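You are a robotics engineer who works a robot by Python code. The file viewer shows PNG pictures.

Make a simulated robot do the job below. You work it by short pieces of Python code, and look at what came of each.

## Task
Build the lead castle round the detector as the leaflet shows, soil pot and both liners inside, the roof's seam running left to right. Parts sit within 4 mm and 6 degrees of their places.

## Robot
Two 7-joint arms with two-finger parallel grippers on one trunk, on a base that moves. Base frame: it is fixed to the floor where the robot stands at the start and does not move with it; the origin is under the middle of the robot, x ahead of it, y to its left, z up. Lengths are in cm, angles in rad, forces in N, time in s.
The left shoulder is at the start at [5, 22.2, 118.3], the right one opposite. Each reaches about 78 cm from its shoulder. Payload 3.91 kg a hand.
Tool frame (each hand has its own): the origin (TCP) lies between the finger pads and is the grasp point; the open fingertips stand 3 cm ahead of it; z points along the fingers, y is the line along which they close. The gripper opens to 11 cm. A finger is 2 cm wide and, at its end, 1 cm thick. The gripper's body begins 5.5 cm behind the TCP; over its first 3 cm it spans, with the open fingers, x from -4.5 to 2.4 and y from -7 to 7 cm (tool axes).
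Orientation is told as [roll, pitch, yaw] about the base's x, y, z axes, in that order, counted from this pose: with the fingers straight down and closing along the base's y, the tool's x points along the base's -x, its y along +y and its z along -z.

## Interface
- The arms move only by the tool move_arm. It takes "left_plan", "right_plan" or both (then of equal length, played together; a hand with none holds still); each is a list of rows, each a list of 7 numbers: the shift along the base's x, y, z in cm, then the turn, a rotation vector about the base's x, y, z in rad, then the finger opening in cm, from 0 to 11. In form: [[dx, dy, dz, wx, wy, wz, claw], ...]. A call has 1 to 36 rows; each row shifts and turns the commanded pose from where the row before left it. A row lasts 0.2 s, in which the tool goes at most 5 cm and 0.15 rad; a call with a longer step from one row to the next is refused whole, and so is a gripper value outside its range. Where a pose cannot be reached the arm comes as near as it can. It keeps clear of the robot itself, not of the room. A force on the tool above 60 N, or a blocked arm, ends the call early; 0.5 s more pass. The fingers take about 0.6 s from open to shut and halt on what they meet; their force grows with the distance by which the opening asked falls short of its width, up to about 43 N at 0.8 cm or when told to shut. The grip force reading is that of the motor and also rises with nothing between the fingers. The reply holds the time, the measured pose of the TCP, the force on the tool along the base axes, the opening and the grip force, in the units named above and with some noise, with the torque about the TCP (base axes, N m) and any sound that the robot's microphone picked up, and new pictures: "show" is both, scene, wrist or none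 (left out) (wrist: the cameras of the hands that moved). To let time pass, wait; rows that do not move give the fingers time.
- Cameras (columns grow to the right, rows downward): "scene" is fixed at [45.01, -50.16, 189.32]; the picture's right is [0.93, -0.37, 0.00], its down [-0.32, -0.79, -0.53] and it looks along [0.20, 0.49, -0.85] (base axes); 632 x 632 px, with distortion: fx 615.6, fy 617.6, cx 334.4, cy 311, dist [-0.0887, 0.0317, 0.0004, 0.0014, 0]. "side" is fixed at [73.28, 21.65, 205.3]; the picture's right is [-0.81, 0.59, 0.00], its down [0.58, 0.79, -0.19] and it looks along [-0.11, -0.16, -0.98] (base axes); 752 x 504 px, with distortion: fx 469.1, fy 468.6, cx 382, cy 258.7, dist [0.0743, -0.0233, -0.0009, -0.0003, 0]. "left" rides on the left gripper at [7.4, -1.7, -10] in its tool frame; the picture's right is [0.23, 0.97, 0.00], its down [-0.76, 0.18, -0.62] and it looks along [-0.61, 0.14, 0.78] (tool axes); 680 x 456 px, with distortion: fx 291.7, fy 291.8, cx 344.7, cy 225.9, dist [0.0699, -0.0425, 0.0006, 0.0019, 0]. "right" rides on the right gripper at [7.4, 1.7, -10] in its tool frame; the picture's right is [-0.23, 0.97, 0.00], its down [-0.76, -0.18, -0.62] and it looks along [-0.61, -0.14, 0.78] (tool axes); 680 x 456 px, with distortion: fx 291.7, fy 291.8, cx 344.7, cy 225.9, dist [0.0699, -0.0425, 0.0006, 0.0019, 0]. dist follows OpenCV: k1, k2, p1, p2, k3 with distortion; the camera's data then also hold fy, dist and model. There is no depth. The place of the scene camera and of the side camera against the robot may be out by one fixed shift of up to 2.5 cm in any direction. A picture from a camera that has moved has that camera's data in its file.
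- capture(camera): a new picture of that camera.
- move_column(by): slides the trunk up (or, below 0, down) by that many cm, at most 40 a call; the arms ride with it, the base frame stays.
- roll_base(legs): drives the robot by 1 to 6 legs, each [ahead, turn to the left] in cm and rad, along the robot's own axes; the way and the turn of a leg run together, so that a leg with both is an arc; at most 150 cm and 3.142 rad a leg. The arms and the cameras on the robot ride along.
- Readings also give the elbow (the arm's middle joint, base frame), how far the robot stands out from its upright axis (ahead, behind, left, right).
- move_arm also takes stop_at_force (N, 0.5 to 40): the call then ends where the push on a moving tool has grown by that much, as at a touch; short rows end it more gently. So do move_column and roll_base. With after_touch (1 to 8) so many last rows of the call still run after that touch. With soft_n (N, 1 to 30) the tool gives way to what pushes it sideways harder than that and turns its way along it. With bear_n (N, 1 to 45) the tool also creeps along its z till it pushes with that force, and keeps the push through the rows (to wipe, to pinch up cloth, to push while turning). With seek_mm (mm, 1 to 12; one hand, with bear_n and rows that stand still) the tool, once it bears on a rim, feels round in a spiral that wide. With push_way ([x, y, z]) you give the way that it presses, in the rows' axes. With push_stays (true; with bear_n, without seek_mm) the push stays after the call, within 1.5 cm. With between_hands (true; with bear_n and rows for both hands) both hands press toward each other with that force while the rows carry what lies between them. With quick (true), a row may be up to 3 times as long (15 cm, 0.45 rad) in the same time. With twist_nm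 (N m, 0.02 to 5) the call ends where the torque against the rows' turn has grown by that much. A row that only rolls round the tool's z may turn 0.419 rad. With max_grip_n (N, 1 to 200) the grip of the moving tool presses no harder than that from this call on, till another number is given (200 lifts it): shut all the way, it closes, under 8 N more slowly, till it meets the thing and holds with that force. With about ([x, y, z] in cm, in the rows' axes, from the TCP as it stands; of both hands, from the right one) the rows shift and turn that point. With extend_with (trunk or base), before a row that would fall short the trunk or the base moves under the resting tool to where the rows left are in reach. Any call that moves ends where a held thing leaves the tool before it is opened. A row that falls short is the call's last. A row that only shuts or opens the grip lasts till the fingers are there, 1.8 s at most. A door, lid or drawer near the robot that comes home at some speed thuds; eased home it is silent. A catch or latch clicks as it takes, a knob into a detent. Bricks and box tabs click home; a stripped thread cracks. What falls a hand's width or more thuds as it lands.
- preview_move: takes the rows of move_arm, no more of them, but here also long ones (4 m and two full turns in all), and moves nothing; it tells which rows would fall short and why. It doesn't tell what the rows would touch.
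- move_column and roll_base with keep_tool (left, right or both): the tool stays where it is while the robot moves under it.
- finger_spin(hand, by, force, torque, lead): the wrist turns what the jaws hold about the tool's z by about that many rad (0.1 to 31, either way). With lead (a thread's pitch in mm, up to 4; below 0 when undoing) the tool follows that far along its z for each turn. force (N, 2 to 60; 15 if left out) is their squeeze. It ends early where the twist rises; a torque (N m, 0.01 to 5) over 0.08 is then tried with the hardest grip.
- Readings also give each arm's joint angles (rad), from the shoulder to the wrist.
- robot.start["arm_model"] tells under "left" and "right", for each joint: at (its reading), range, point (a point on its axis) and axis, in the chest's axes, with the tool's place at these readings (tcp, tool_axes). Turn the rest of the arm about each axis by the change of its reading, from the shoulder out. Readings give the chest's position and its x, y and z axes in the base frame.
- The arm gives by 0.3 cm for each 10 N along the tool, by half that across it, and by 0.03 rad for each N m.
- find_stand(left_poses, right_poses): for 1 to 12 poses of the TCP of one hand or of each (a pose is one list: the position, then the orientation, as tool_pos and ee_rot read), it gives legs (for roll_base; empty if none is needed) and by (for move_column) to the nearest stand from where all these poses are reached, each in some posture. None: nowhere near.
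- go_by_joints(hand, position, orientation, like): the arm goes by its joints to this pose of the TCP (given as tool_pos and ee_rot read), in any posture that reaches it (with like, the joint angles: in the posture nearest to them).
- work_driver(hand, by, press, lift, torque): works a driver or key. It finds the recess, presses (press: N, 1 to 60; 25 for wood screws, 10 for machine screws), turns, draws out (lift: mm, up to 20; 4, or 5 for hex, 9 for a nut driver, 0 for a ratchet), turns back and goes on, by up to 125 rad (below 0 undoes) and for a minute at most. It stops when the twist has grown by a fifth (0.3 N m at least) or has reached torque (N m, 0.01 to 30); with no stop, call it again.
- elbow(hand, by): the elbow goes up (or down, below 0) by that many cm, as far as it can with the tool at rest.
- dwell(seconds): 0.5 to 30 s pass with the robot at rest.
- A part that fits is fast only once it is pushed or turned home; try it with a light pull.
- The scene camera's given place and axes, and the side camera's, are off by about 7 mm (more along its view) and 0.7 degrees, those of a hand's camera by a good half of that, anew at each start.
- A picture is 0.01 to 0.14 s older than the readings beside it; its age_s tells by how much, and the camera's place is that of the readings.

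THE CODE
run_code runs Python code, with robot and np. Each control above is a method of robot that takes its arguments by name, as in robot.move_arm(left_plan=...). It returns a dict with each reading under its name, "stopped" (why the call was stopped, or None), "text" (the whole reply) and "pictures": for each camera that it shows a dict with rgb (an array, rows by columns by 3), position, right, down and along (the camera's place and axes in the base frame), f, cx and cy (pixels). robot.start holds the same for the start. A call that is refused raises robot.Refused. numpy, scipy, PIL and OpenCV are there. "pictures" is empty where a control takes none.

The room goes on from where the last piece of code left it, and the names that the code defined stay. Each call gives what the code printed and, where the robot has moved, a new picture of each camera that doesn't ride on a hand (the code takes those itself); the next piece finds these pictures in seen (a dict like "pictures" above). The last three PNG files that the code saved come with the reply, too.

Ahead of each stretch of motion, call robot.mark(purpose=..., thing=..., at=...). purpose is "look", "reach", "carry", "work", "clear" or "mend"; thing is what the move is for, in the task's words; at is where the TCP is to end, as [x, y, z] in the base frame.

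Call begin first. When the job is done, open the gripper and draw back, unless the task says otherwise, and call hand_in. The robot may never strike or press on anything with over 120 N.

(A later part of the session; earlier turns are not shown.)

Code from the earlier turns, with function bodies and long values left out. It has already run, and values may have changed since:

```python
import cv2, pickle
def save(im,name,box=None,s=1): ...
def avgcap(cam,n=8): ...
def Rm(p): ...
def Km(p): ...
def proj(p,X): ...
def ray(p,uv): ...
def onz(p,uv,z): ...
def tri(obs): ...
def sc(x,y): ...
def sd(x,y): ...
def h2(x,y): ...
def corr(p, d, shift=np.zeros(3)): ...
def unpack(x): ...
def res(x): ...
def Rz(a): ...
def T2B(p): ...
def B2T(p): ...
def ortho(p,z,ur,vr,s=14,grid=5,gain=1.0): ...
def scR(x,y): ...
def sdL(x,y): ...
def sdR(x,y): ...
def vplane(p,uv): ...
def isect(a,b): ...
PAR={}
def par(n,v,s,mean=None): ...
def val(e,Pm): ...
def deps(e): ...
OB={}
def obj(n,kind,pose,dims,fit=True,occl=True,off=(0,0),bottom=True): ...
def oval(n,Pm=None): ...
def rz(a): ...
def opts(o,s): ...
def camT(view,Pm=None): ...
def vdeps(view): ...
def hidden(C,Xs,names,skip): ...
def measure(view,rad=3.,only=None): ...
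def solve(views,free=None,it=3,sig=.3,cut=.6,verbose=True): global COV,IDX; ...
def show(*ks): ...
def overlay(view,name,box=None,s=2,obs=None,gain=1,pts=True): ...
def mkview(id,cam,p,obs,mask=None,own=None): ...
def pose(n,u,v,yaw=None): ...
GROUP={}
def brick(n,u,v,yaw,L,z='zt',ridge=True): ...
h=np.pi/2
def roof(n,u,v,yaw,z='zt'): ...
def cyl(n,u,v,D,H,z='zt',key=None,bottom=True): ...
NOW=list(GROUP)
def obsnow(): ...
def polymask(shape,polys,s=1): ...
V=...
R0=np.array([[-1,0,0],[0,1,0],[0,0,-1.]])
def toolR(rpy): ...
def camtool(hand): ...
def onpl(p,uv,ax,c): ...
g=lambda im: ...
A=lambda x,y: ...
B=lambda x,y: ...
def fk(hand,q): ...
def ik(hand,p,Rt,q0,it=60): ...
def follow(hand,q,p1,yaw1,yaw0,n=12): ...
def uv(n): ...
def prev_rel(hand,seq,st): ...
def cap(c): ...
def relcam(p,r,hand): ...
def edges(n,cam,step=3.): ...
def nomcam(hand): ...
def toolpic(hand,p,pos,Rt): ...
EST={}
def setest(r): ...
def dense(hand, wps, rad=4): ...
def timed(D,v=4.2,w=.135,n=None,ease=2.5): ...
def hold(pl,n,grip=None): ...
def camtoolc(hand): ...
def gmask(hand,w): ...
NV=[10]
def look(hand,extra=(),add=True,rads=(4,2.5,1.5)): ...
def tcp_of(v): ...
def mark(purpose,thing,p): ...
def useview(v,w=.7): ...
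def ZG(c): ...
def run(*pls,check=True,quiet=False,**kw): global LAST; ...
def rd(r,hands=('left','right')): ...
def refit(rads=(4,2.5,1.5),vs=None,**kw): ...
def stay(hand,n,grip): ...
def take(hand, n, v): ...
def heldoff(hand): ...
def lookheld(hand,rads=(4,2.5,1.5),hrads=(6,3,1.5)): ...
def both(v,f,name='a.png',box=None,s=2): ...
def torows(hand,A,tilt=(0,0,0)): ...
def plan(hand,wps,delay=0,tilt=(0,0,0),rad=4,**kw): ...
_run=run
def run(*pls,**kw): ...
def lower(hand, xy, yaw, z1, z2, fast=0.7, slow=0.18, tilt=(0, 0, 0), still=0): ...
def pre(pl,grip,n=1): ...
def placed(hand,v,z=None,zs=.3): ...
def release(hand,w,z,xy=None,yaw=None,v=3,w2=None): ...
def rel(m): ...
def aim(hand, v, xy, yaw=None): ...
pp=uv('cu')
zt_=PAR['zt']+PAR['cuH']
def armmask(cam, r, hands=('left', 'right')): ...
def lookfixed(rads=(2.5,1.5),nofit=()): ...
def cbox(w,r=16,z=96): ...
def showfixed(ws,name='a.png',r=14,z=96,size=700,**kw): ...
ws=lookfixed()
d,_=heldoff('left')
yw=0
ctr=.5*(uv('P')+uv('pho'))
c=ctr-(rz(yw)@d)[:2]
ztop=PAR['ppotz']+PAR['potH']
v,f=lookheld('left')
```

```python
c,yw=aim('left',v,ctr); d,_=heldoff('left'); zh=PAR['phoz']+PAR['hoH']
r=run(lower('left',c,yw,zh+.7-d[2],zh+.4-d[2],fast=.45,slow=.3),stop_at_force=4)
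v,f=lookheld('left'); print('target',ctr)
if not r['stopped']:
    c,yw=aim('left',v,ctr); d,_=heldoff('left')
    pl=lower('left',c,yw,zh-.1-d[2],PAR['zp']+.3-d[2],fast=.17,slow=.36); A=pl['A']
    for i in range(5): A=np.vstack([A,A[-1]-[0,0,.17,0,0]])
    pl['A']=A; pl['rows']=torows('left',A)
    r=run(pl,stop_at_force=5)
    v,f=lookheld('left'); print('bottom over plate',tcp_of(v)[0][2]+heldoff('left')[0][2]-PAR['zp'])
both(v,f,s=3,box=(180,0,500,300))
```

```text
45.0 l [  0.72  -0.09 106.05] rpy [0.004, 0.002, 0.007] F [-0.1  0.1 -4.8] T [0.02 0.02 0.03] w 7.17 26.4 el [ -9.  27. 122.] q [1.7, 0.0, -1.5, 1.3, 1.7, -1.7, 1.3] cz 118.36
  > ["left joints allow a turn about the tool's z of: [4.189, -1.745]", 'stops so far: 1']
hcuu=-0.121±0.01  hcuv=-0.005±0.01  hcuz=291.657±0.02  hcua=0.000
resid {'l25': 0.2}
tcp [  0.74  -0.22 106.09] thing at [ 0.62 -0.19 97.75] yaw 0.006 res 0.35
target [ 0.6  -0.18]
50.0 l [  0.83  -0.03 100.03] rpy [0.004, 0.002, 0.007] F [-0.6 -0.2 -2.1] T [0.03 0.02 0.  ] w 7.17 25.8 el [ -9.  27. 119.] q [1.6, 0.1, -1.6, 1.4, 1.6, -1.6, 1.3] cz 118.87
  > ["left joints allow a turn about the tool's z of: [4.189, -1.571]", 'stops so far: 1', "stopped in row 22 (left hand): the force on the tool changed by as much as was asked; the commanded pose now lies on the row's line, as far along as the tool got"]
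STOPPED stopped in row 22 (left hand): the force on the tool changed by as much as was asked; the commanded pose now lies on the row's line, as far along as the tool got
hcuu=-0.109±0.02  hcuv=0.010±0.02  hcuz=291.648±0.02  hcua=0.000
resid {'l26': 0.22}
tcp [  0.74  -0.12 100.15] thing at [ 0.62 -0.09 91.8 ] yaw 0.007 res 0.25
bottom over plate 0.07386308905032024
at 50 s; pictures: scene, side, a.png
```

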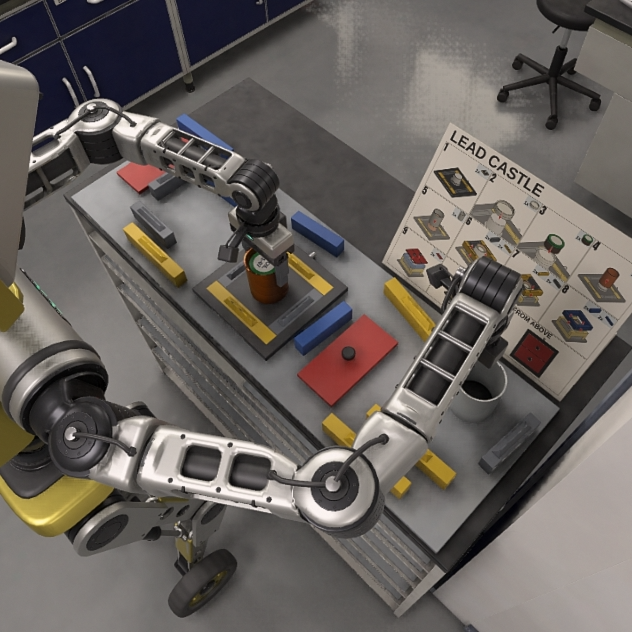

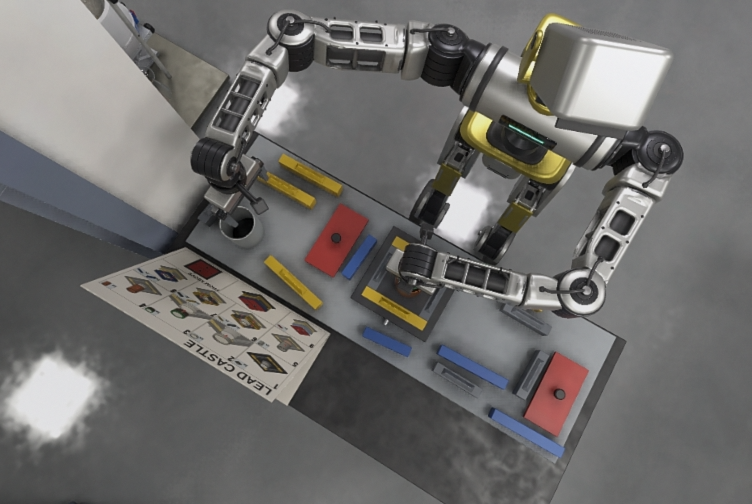

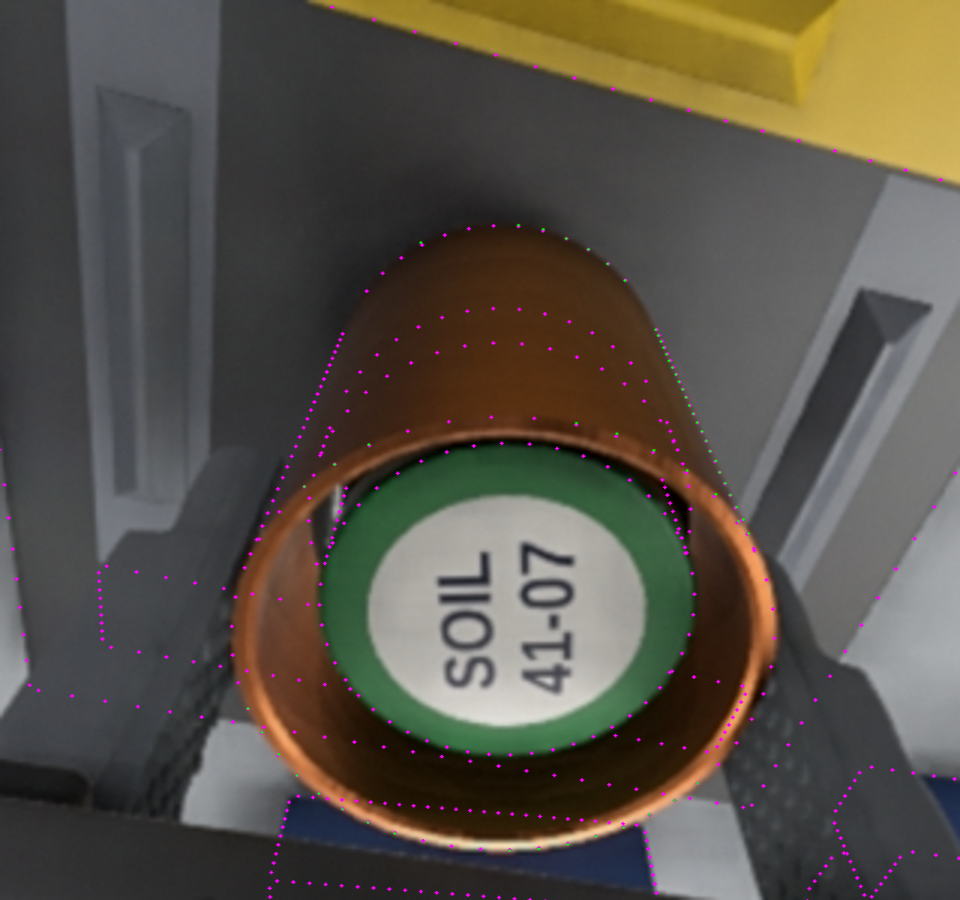

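```python
useview(v); placed('left',v,z=PAR['zp'],zs=.1)
mark('clear','copper liner',[1,3,106.5])
r=run(release('left',8.6,105.5,xy=(1,3,106.5)))
v=look('left'); refit(vs=[v]); rel('pcu'); useview(v)
pp=uv('sn'); zt_=PAR['zt']+PAR['snH']; g=uv('G3'); print(g,PAR['G3a'])
mark('reach','grey outer liner',[*pp,zt_-.6])
r=run(plan('left',[(*g,106,PAR['G3a'],3.8,5),(*g,101,PAR['G3a'],3.8)],ease=3),plan('right',[(*pp,106,-h,9.8,3),(*pp,zt_-.6,-h,9.8)],v=2,ease=3))
v=look('left'); v2=look('right'); refit(vs=[v,v2]); show('snu','snv','snD','snH','G3u','G3v','G3a'); print(tcp_of(v2)[0]); overlay(v2,'a.png',s=1.5); overlay(v,'b.png',s=1.5)
```

```text
52.2 l [  0.97   3.11 106.5 ] rpy [-0.003, -0.006, 0.006] F [-0.2 -0.   0.3] T [ 0.01 -0.01 -0.01] w 8.56 0.1 el [ -9.  30. 122.] q [1.7, 0.2, -1.5, 1.4, 1.6, -1.7, 1.3] cz 118.88
  > ["left joints allow a turn about the tool's z of: [4.189, -1.745]", 'stops so far: 1']
resid {'l27': 0.19}
pcu du -0.00 dv 0.08 z-zp 0.06 a 0.007
[ 5.01 34.79] -0.02701032504160728
54.9 l [  4.97  34.84 100.88] rpy [-0.001, -0.006, -0.025] F [-0.9 -0.1  0. ] T [-0.02 -0.   -0.01] w 3.84 0.1 el [-19.  51. 118.] q [1.5, 0.9, -1.5, 1.6, 1.6, -1.6, 0.6] cz 118.68
54.9 r [  9.81 -41.12  98.86] rpy [0.003, -0.003, -1.572] F [0.2 0.  0.1] T [-0.01  0.   -0.02] w 9.87 0.0 el [-19. -40. 119.] q [1.6, 0.9, -1.7, 0.9, -1.5, 1.5, -1.6] cz 118.68
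  > ["left joints allow a turn about the tool's z of: [3.491, -2.269]", "right joints allow a turn about the tool's z of: [4.538, -1.396]", 'stops so far: 1']
resid {'l28': 0.22, 'r29': 0.28}
snu=9.940±0.03  snv=-41.193±0.04  snD=8.147±0.01  snH=9.103±0.02  G3u=5.023±0.03  G3v=34.808±0.03  G3a=-0.028±0.00
[  9.82 -41.13  98.94]
at 55 s; pictures: scene, side, a.png, b.png
```

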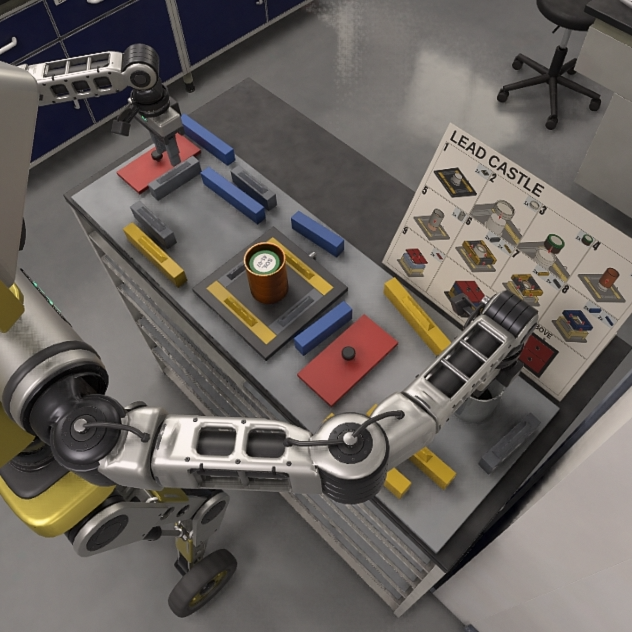

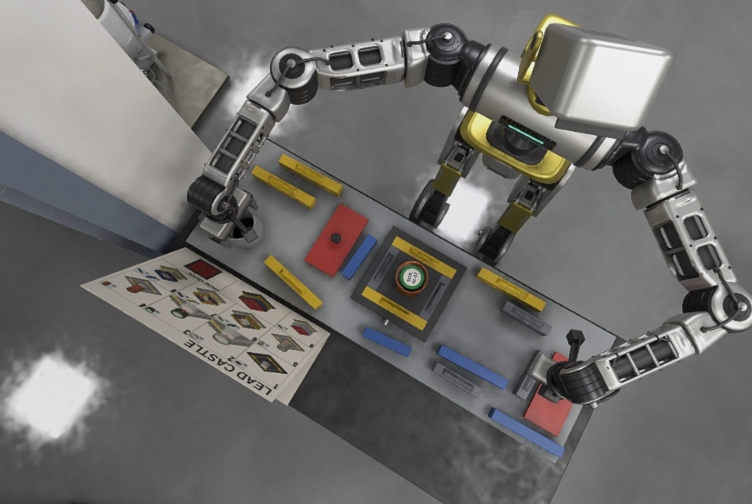

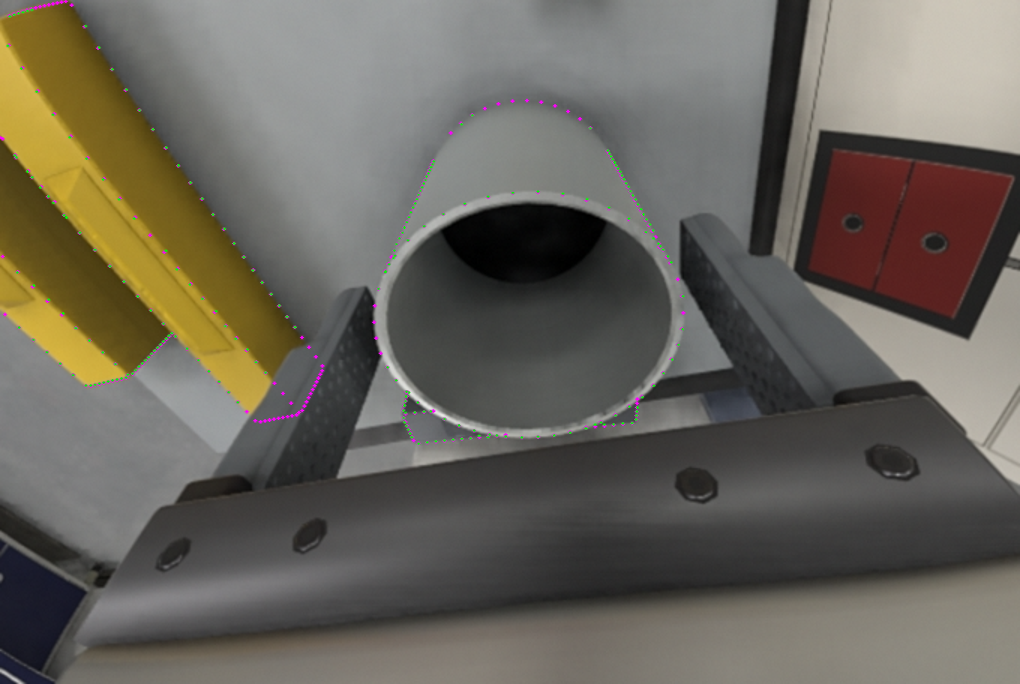

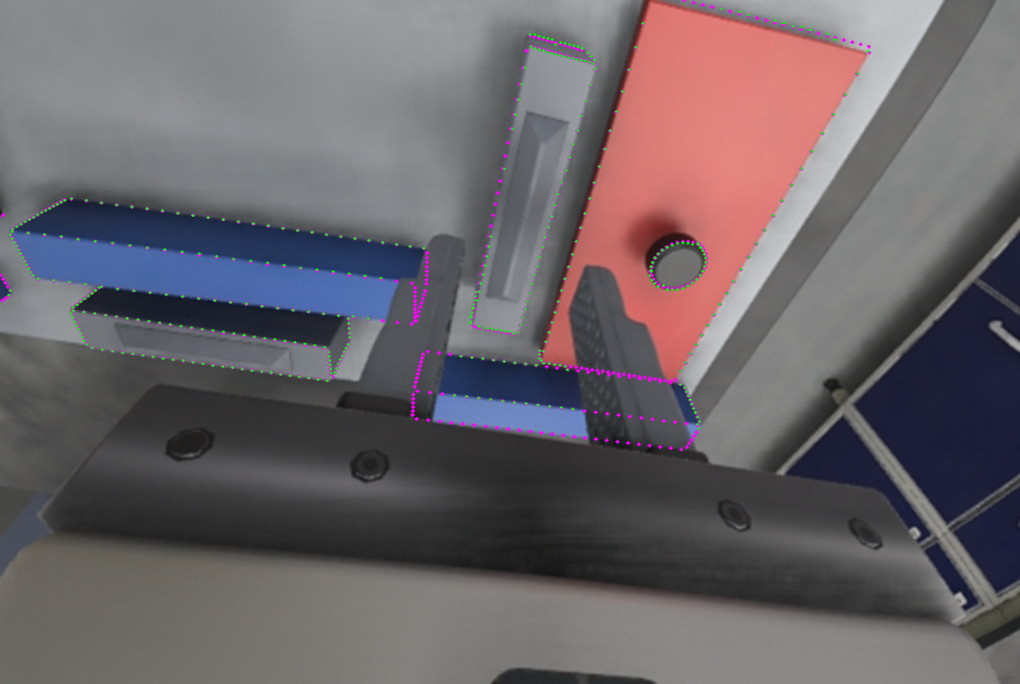

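```python
vL=v; useview(vL); useview(v2); take('right','sn',v2)
r=run(stay('right',1,0),max_grip_n=28)
d,_=heldoff('right'); d[1]=0; yw=-h; ctr=.3*uv('P')+.7*uv('pcu'); c=ctr-(rz(yw)@d)[:2]; ztop=PAR['zp']+PAR['cuH']
mark('carry','grey outer liner',[*c,PAR['zp']-d[2]])
p0=EST['right']['p']
r=run(plan('right',[(*p0[:2],106,yw,0,5),(p0[0]-4,p0[1]+14,112,yw,0,7),(*c,112,yw,0,1.5),(*c,ztop+.9-d[2],yw,0)],ease=3.5,v=3.8))
v,f=lookheld('right'); rel('pcu'); print('target',ctr,ztop); both(v,f,s=3,box=(190,0,510,310))
```

```text
in hand [ 0.06  0.12 -8.57] 1.57
55.9 r [  9.73 -41.12  98.97] rpy [0.003, -0.003, -1.572] F [ 1.3 -0.3 -0.5] T [ 0.02  0.07 -0.01] w 8.07 24.9 el [-19. -40. 119.] q [1.6, 0.9, -1.7, 0.9, -1.5, 1.5, -1.6] cz 118.68
  > ["right joints allow a turn about the tool's z of: [4.538, -1.396]", 'stops so far: 1']
59.8 r [  0.71  -0.09 110.3 ] rpy [0.003, -0.003, -1.572] F [-1.2 -0.1 -4.5] T [ 0.01 -0.    0.03] w 8.07 25.3 el [-11. -27. 127.] q [1.9, 0.4, -1.6, 1.6, -1.3, 1.6, -0.4] cz 119.02
  > ["right joints allow a turn about the tool's z of: [3.84, -2.618]", 'stops so far: 1']
hsnu=0.003±0.01  hsnv=-0.033±0.01  hsnz=291.442±0.02  hsna=0.000
resid {'r30': 0.14}
tcp [  0.79  -0.19 110.23] thing at [  0.8   -0.22 101.67] yaw -1.571 res 0.26
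pcu du -0.01 dv 0.08 z-zp 0.06 a 0.007
target [ 0.62 -0.14] 100.83522464794125
at 60 s; pictures: scene, side, a.png
```

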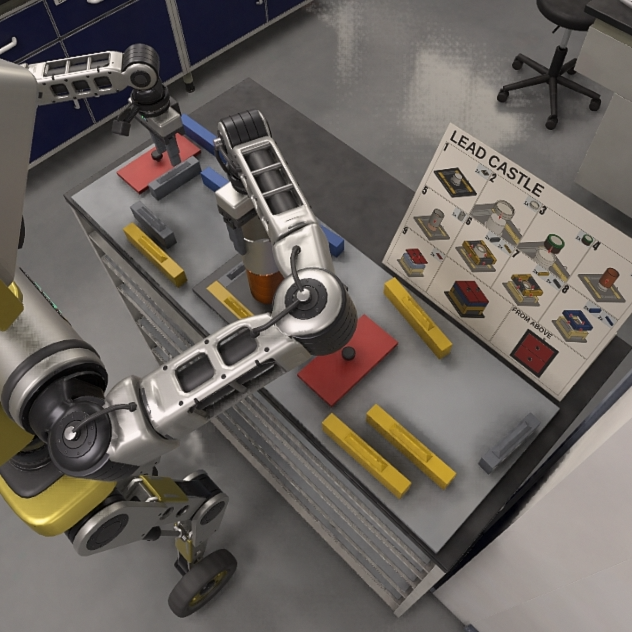

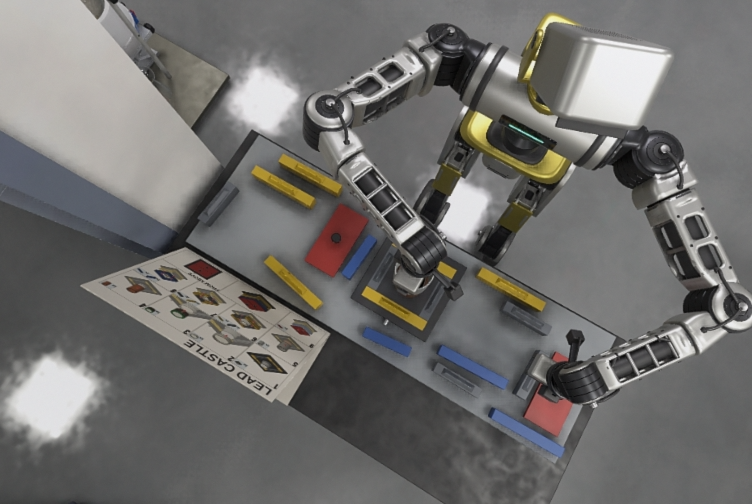

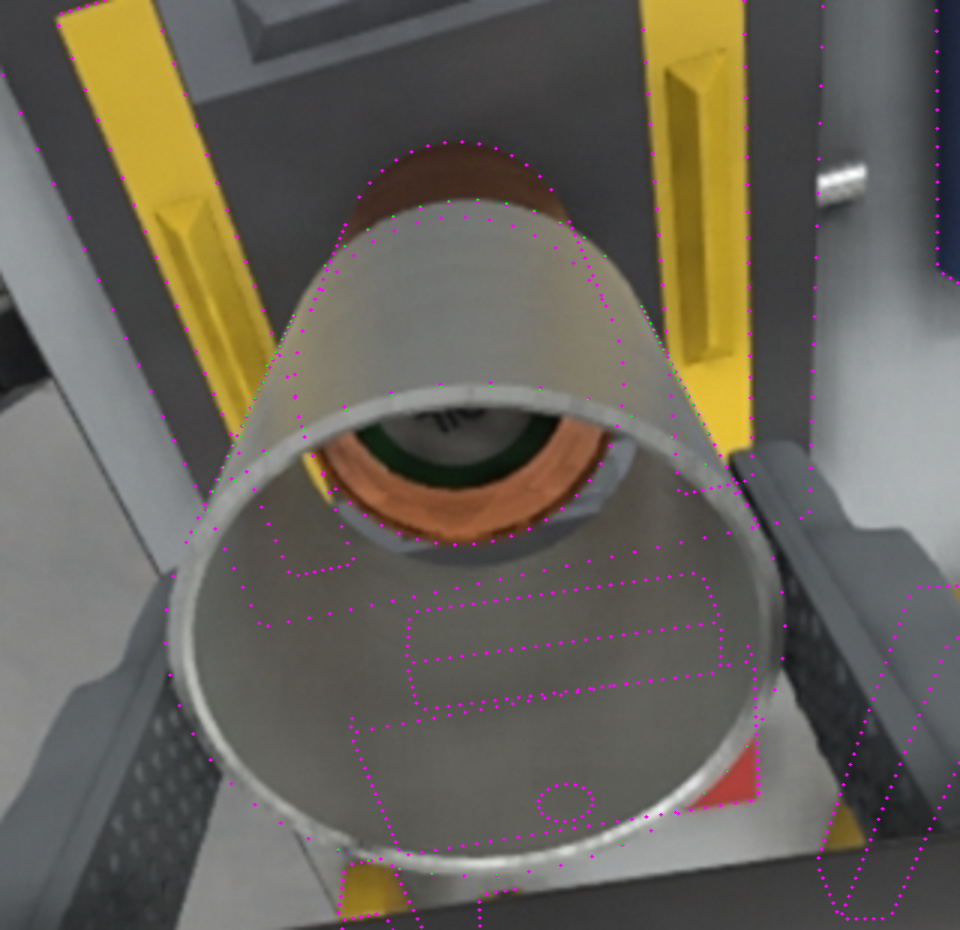

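```python
c,yw=aim('right',v,ctr); d,_=heldoff('right')
r=run(lower('right',c,yw,ztop+.35-d[2],ztop+.2-d[2],fast=.2,slow=.2))
v,f=lookheld('right'); print('target',ctr)
c,yw=aim('right',v,ctr); d,_=heldoff('right'); print('corr',c-EST['right']['p'][:2])
pl=lower('right',c,yw,ztop-.5-d[2],PAR['zp']+.3-d[2],fast=.15,slow=.42); A=pl['A']
for i in range(5): A=np.vstack([A,A[-1]-[0,0,.17,0,0]])
pl['A']=A; pl['rows']=torows('right',A)
r=run(pl,stop_at_force=5)
v,f=lookheld('right'); print('bottom over plate',tcp_of(v)[0][2]+heldoff('right')[0][2]-PAR['zp'])
both(v,f,s=3,box=(190,0,510,310))
```

```text
61.0 r [  0.53  -0.19 109.52] rpy [0.003, -0.003, -1.572] F [-0.3  0.6 -4.2] T [ 0.01 -0.03  0.01] w 8.07 25.1 el [-11. -26. 127.] q [1.9, 0.4, -1.6, 1.6, -1.3, 1.6, -0.4] cz 119.02
  > ["right joints allow a turn about the tool's z of: [3.84, -2.618]", 'stops so far: 1']
hsnu=-0.002±0.01  hsnv=-0.029±0.01  hsnz=291.441±0.02  hsna=0.000
resid {'r31': 0.15}
tcp [  0.6   -0.05 109.64] thing at [  0.62  -0.08 101.08] yaw -1.571 res 0.22
target [ 0.62 -0.14]
corr [ 0.01 -0.05]
67.2 r [  0.57  -0.1  100.3 ] rpy [0.001, -0.003, -1.572] F [-0.4 -0.2 -3.3] T [-0.01  0.06  0.01] w 8.07 25.2 el [-11. -26. 122.] q [1.7, 0.4, -1.7, 1.7, -1.5, 1.5, -0.3] cz 119.01
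  > ["right joints allow a turn about the tool's z of: [3.316, -2.618]", 'stops so far: 1', "stopped in row 28 (right hand): the force on the tool changed by as much as was asked; the commanded pose now lies on the row's line, as far along as the tool got"]
STOPPED stopped in row 28 (right hand): the force on the tool changed by as much as was asked; the commanded pose now lies on the row's line, as far along as the tool got
hsnu=-0.006±0.01  hsnv=-0.021±0.01  hsnz=291.436±0.02  hsna=0.000
resid {'r32': 0.17}
tcp [  0.65  -0.13 100.36] thing at [ 0.65 -0.17 91.79] yaw -1.571 res 0.18
bottom over plate 0.10574296564276153
at 67 s; pictures: scene, side, a.png
```

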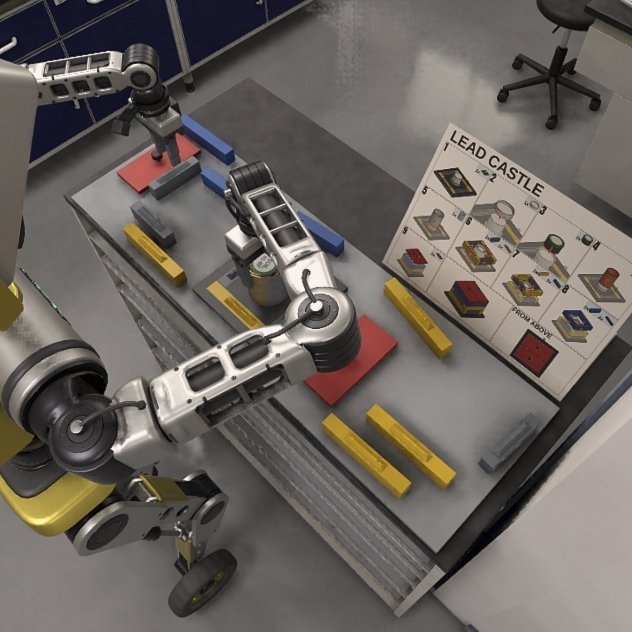

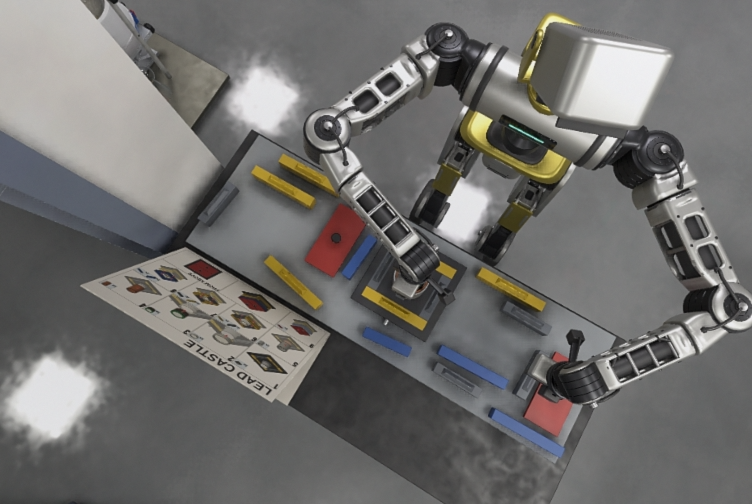

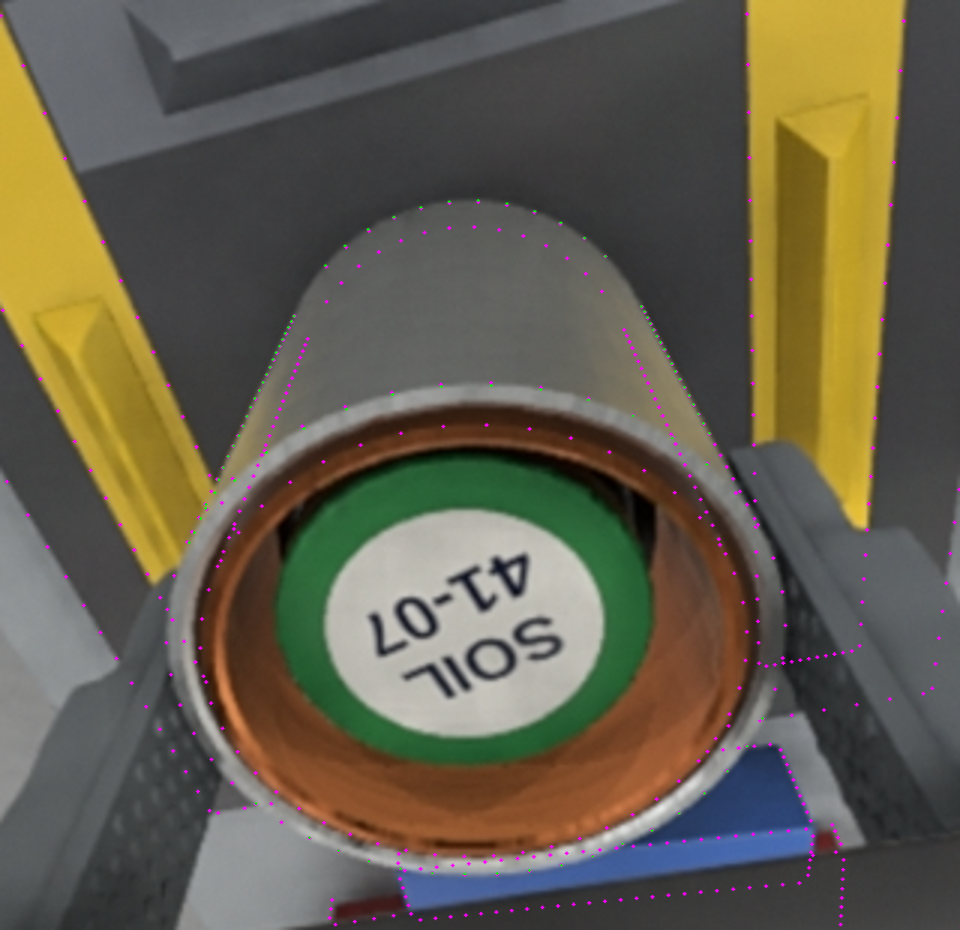

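```python
VB={w['id']:w for w in V}
a=lambda x,y:np.array([190+x/3-.5,y/3-.5])
for p1,p2 in(((830,157),(700,95)),((78,350),(183,243))):
    print('crest',tri([(camT(VB['r32']),a(*p2 if 0 else p1)),(camT(VB['r30']),a(*p2))]),PAR['zp'])
print('base',onz(camT(VB['r32']),[a(778,120),a(866,97),a(37,317),a(100,301)],PAR['zp'])-[PAR['Pu'],PAR['Pv'],0])
cs,cd=camT(VB['sc0']),camT(VB['sd0'])
vp=lambda p,uv_:(p['position'][:2],ray(p,uv_)[0][:2])
for s1 in [(408,1165),(1200,410)]:
  for s2 in [(325,0),(895,670)]: print(isect(vp(cs,scR(*s1)),vp(cd,sdL(*s2))))
print('door frame',isect(vp(cs,scR(1200,340)),vp(cd,sdL(0,520))))
show('G4u','G4v','G4a','W','H','Ls','Ll','ML','MW','zt','zp','ftip')
for n in['G1','G2','G3','G4','Y1','Y2','Y3','Y4','BL1','BL2','BS1','BS2','R1','R2']: print(n,uv(n),round(PAR[n+'a'],3))
```

```text
crest (array([ 7.92,  2.99, 91.93]), [array([-0.3,  0.6]), array([ 0.2, -0.4])]) 91.68817036576807
crest (array([-7.34,  2.65, 90.63]), [array([0.9, 0.8]), array([-0.6, -0.6])]) 91.68817036576807
base [[ 6.49  3.95 91.69]
 [ 7.97  3.94 91.69]
 [-7.93  3.92 91.69]
 [-6.57  3.92 91.69]]
[ -2.3  -58.46]
[ -2.11 -58.48]
[ -2.14 -57.98]
[ -1.94 -58.  ]
door frame [ 18.65 -58.71]
G4u=7.670±0.03  G4v=-50.621±0.04  G4a=-0.093±0.00  W=2.368±0.00  H=3.399±0.00  Ls=11.705±0.01  Ll=16.898±0.01  ML=17.032±0.01  MW=2.521±0.00  zt=90.364±0.09  zp=91.688±0.09  ftip=2.614±0.09
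G1 [-5.91 27.88] 1.565
G2 [14.85 20.65] 1.566
G3 [ 5.  34.8] -0.028
G4 [  7.67 -50.62] -0.093
Y1 [-10.16  21.58] 1.575
Y2 [-10.32 -35.17] 1.6
Y3 [ -4.17 -39.24] 1.585
Y4 [ 14.92 -24.21] 1.37
BL1 [10.49 22.26] 1.617
BL2 [16.88 39.41] 1.601
BS1 [15.7   2.35] 1.677
BS2 [  1.5  -13.78] -0.071
R1 [ 5.61 41.94] 0.009
R2 [  0.42 -20.98] -0.001
at 67 s; pictures: none, as the robot has not moved
```

```python
print('ridge crest',onpl(camT(VB['l26']),np.array([180+890/3-.5,343/3-.5]),1,PAR['Pv']+7.25)-[PAR['Pu'],PAR['Pv'],PAR['zp']])
q=camtoolc('left'); print('body edge',[onpl(q,h2(*p),0,2.4) for p in[(205,513),(1170,652),(55,688)]],'carrier',[onpl(q,h2(*p),0,1.5) for p in[(155,478),(90,545)]])
for nm,s in(('MR',-1),('MLf',1)): obj(nm,'flat',['Pu','Pv','zp','Pa'],[{'ML':1,'MW':-2},'MW',0],occl=False,off=(0,{'ML':s*.5,'MW':-s*.5}))
useview(v); placed('right',v,z=PAR['zp'],zs=.1)
for n in('pho','ppot','pcu'): NOW.remove(n)
GROUP['P']=['P','MF','MB','MR','MLf']
mark('clear','grey outer liner',[1,-3,106.5])
r=run(release('right',9.5,105.5,xy=(1,-3,106.5)))
v=look('right'); refit(vs=[v]); rel('psn'); useview(v)
g3=uv('G3'); g4=uv('G4'); y4=PAR['G4a']-np.pi
mark('reach','short grey bricks',[*g3,ZG(1.6)])
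r=run(plan('right',[(4,-28,107,-2.4,6,10),(*g4,105,y4,3.8,4),(*g4,100,y4,3.8)],ease=3.5,v=3.8),plan('left',[(*g3,98,PAR['G3a'],3.6,1),(*g3,ZG(1.6),PAR['G3a'],3.6)],v=1.2))
vL=look('left'); vR=look('right'); refit(vs=[vL,vR]); show('G4u','G4v','G4a','G3u','G3v','G3a'); print(tcp_of(vL)[0],tcp_of(vR)[0]); overlay(vL,'a.png',s=1.3); overlay(vR,'b.png',s=1.3)
```

```text
ridge crest [-3.29  7.25  0.66]
body edge [array([ 2.4 , -5.36, -6.04]), array([ 2.4 ,  5.28, -5.99]), array([ 2.4 , -5.34, -7.85])] carrier [array([ 1.5 , -6.79, -4.89]), array([ 1.5 , -6.75, -5.93])]
69.1 r [  0.91  -3.   106.45] rpy [0.001, -0.002, -1.57] F [ 0.  -0.2 -0.9] T [-0.03 -0.01  0.02] w 9.46 0.0 el [-12. -29. 125.] q [1.8, 0.5, -1.6, 1.7, -1.4, 1.6, -0.4] cz 119.02
  > ["right joints allow a turn about the tool's z of: [3.84, -2.618]", 'stops so far: 1']
resid {'r33': 0.17}
psn du 0.03 dv 0.04 z-zp 0.05 a -1.571
73.3 r [  7.55 -50.58  99.99] rpy [-0.001, 0.002, -3.232] F [ 0.4  0.4 -0.1] T [-0.01 -0.01  0.01] w 3.77 0.0 el [-19. -40. 119.] q [1.6, 0.9, -1.7, 0.6, -1.5, 1.6, -0.2] cz 118.55
73.3 l [ 4.97 34.63 94.62] rpy [-0.002, -0.006, -0.025] F [-0.7 -0.4  0.5] T [0.02 0.   0.04] w 3.65 0.1 el [-20.  50. 115.] q [1.4, 0.9, -1.5, 1.6, 1.5, -1.5, 0.6] cz 118.55
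  > ["left joints allow a turn about the tool's z of: [3.491, -2.269]", "right joints allow a turn about the tool's z of: [3.142, -2.793]", 'stops so far: 1']
resid {'l34': 0.28, 'r35': 0.26}
G4u=7.665±0.03  G4v=-50.621±0.04  G4a=-0.096±0.00  G3u=5.000±0.02  G3v=34.806±0.02  G3a=-0.029±0.00
[ 4.98 34.66 94.6 ] [  7.68 -50.61  99.92]
at 73 s; pictures: scene, side, a.png, b.png
```

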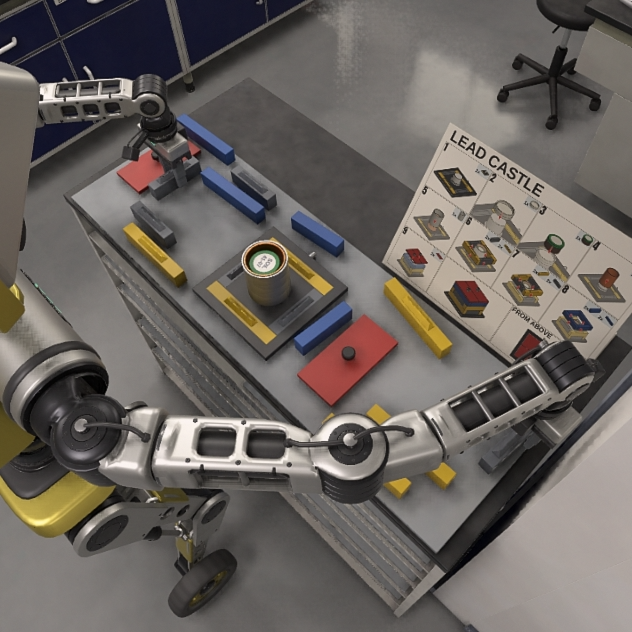

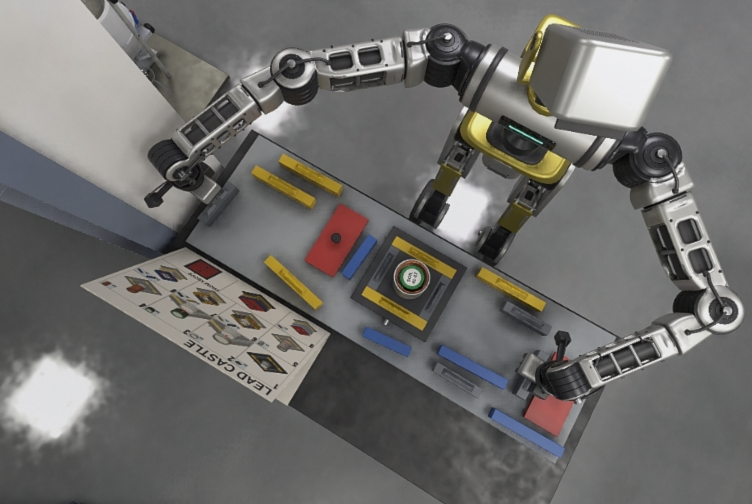

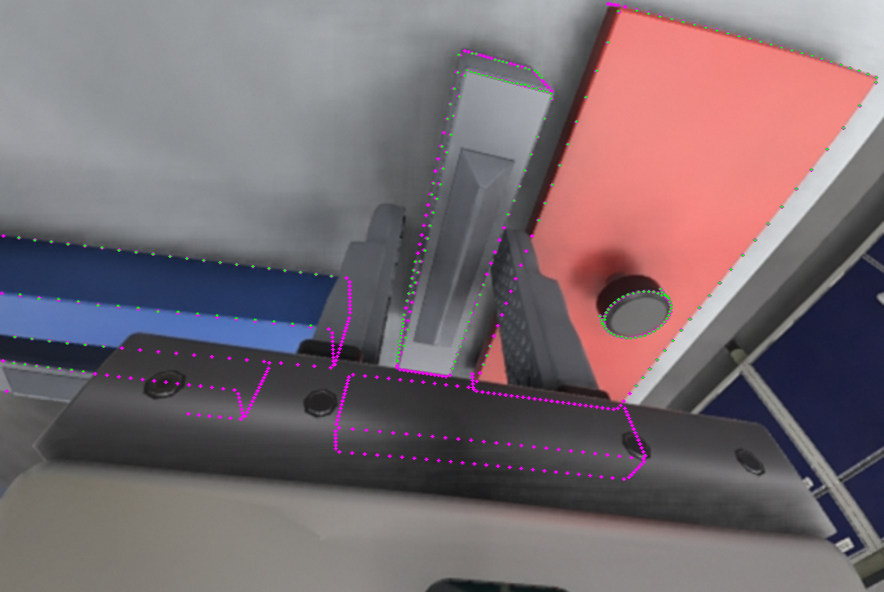

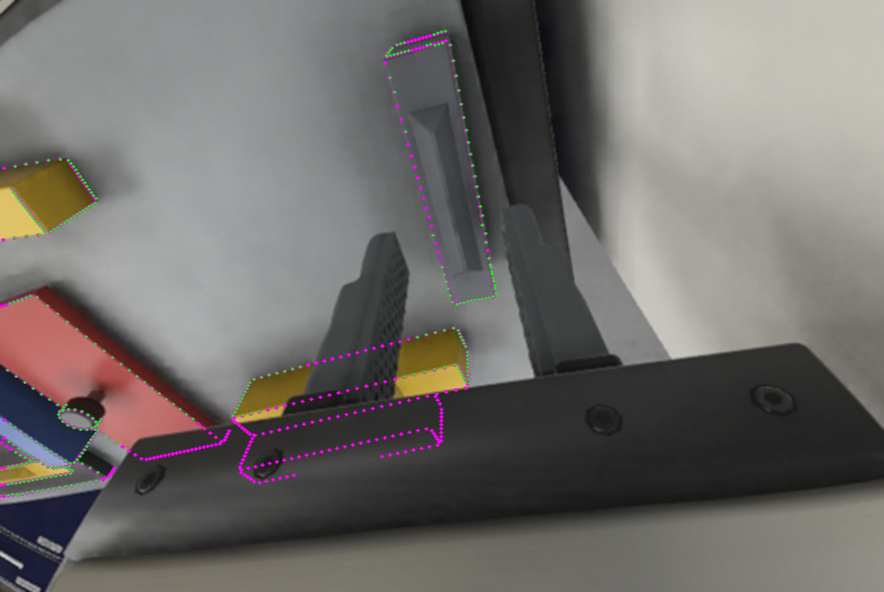

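```python
useview(vL); useview(vR)
def CL(): return (PAR['ML']-PAR['MW'])/2
def slot(side,out=0):
    k=CL()+out; o={'L':(0,k),'R':(0,-k),'F':(-k,0),'B':(k,0)}[side]
    return uv('P')+(rz(PAR['Pa'])@np.r_[o,0])[:2], PAR['Pa']+(0 if side in 'LR' else h)
def zc(course): return PAR['zp']+(course-1)*PAR['H']
def hoverpose(hand,side,course,yaw,out=0,up=1.3):
    d,a=heldoff(hand); xy,ya=slot(side,out); yw=yaw+((ya-a-yaw+h)%np.pi-h)
    return np.r_[xy-(rz(yw)@d)[:2],zc(course)+up-d[2]],yw
def setdown(hand,v,side,course,out=0,force=10,z1=.75,deep=.5):
    xy,ya=slot(side,out); c,yw=aim(hand,v,xy,ya); d,_=heldoff(hand); z=zc(course)-d[2]
    print('corr',(c-EST[hand]['p'][:2]).round(2),round(yw-EST[hand]['yaw'],3))
    r=run(lower(hand,c,yw,z+z1,z-deep,fast=.3,slow=.18),stop_at_force=force)
    v,f=lookheld(hand,hrads=(3,1.5)); p,Rt=tcp_of(v); q=p+Rt@R0.T@heldoff(hand)[0]
    print('  off slot',(q[:2]-slot(side)[0]).round(2),'height over seat %.2f'%(q[2]-zc(course))); return v,f
_run0=_run
def _run(*pls,**kw):
    import io,contextlib
    b=io.StringIO()
    try:
        with contextlib.redirect_stdout(b): r=_run0(*pls,**kw)
    finally: print('\n'.join(l for l in b.getvalue().split('\n') if l and not l.startswith('  >')))
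    ex=[l for l in r['text'].split('\n') if not any(l.startswith(s) for s in('t:','left_','right_','trunk','robot x','stands','chest','left joints','right joints','stops so far: 1','stopped in'))]
    if ex: print('  >',ex)
    return r
take('left','G3',vL)
r=run(stay('left',1,0),max_grip_n=200)
hp,yw=hoverpose('left','L',1,0); mark('carry','short grey brick, first course left',hp-[0,0,1.3]); p0=EST['left']['p']
r=run(plan('left',[(*p0[:2],100.8,EST['left']['yaw'],0,3),(hp[0],hp[1]+4,100.5,yw,0,3),(*hp[:2],99,yw,0,1.5),(*hp,yw,0)],v=3,ease=4))
print('aimed',hp); v,f=lookheld('left'); print('slot',slot('L')); both(v,f,s=1.5)
```

```text
in hand [ 0.02  0.15 -4.26] -0.006
73.9 l [ 5.03 34.87 94.61] rpy [-0.002, -0.006, -0.024] F [0.7 2.5 0.6] T [0.03 0.01 0.  ] w 2.37 43.6 el [-20.  50. 115.] q [1.4, 0.9, -1.5, 1.6, 1.5, -1.5, 0.6] cz 118.55
77.6 l [ 0.43  6.97 97.24] rpy [0.001, -0.005, -0.005] F [ -0.    0.4 -12. ] T [ 0.03 -0.01 -0.01] w 2.37 42.7 el [-10.  34. 116.] q [1.5, 0.3, -1.5, 1.6, 1.5, -1.6, 1.3] cz 118.36
aimed [ 0.58  7.06 97.23]
hG3u=-0.087±0.01  hG3v=-0.032±0.02  hG3z=295.754±0.09  hG3a=-0.004±0.00
resid {'l36': 0.2}
tcp [ 0.55  6.88 97.24] thing at [ 0.49  6.85 92.99] yaw -0.010 res 0.32
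slot (array([0.6 , 7.06]), np.float64(0.0004633792031064648))
at 78 s; pictures: scene, side, a.png
```

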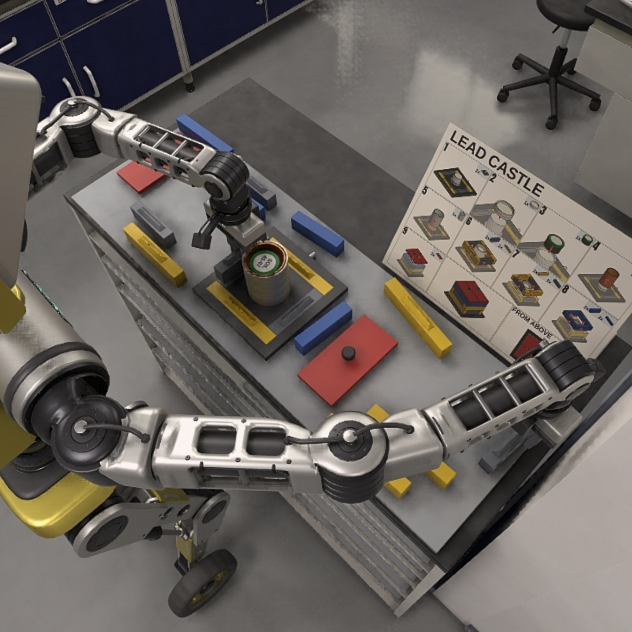

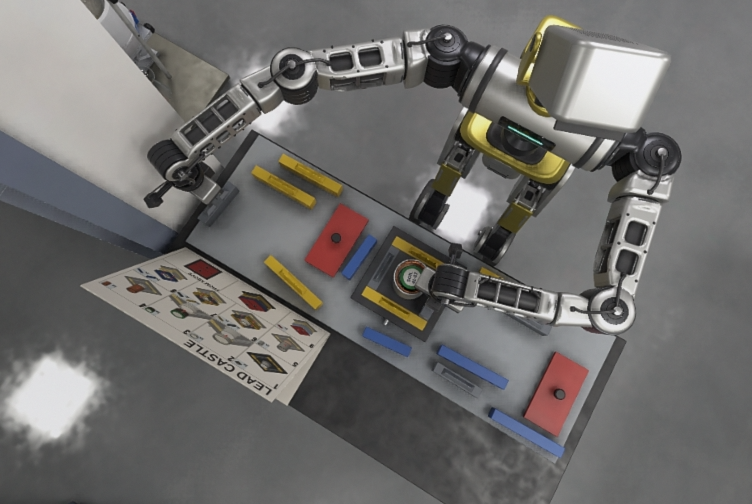

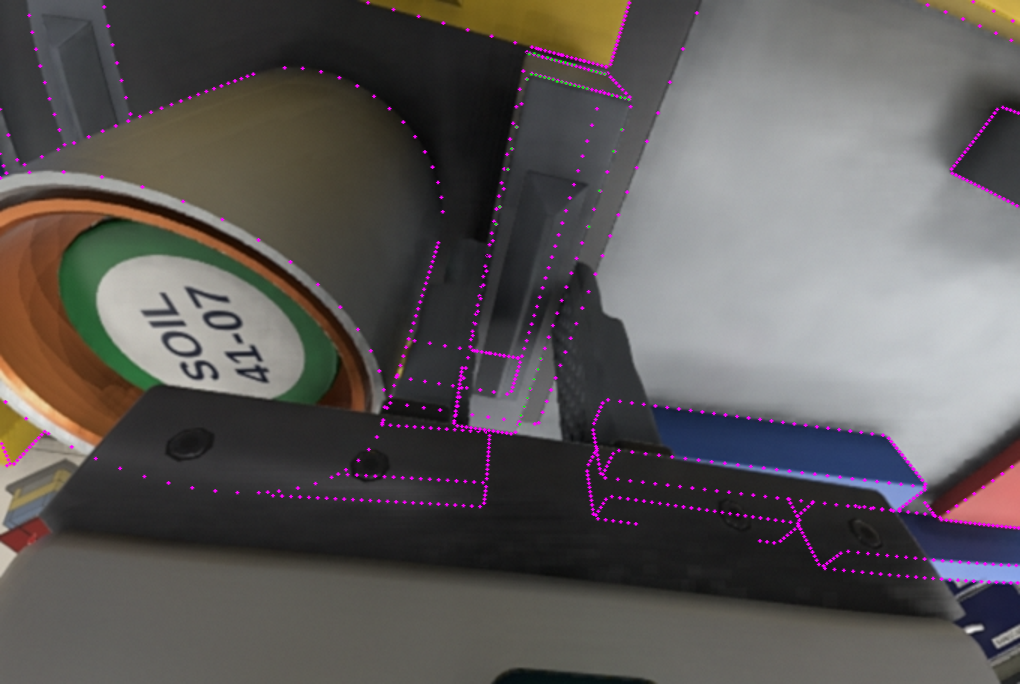

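```python
v,f=setdown('left',v,'L',1); both(v,f,s=1.5)
```

```text
corr [0.11 0.21] 0.01
80.0 l [ 0.69  7.1  95.95] rpy [0.0, -0.005, 0.003] F [-0.6  0.4 -6.8] T [-0.07 -0.07 -0.01] w 2.37 43.0 el [-10.  34. 115.] q [1.5, 0.3, -1.5, 1.6, 1.5, -1.6, 1.3] cz 118.34
STOPPED stopped in row 9 (left hand): the force on the tool changed by as much as was asked; the commanded pose now lies on the row's line, as far along as the tool got
hG3u=-0.086±0.01  hG3v=0.007±0.02  hG3z=295.719±0.09  hG3a=-0.010±0.00
resid {'l37': 0.16}
tcp [ 0.67  7.05 95.99] thing at [ 0.61  7.06 91.71] yaw -0.007 res 0.29
  off slot [ 0.01 -0.01] height over seat 0.06
at 80 s; pictures: scene, side, a.png
```

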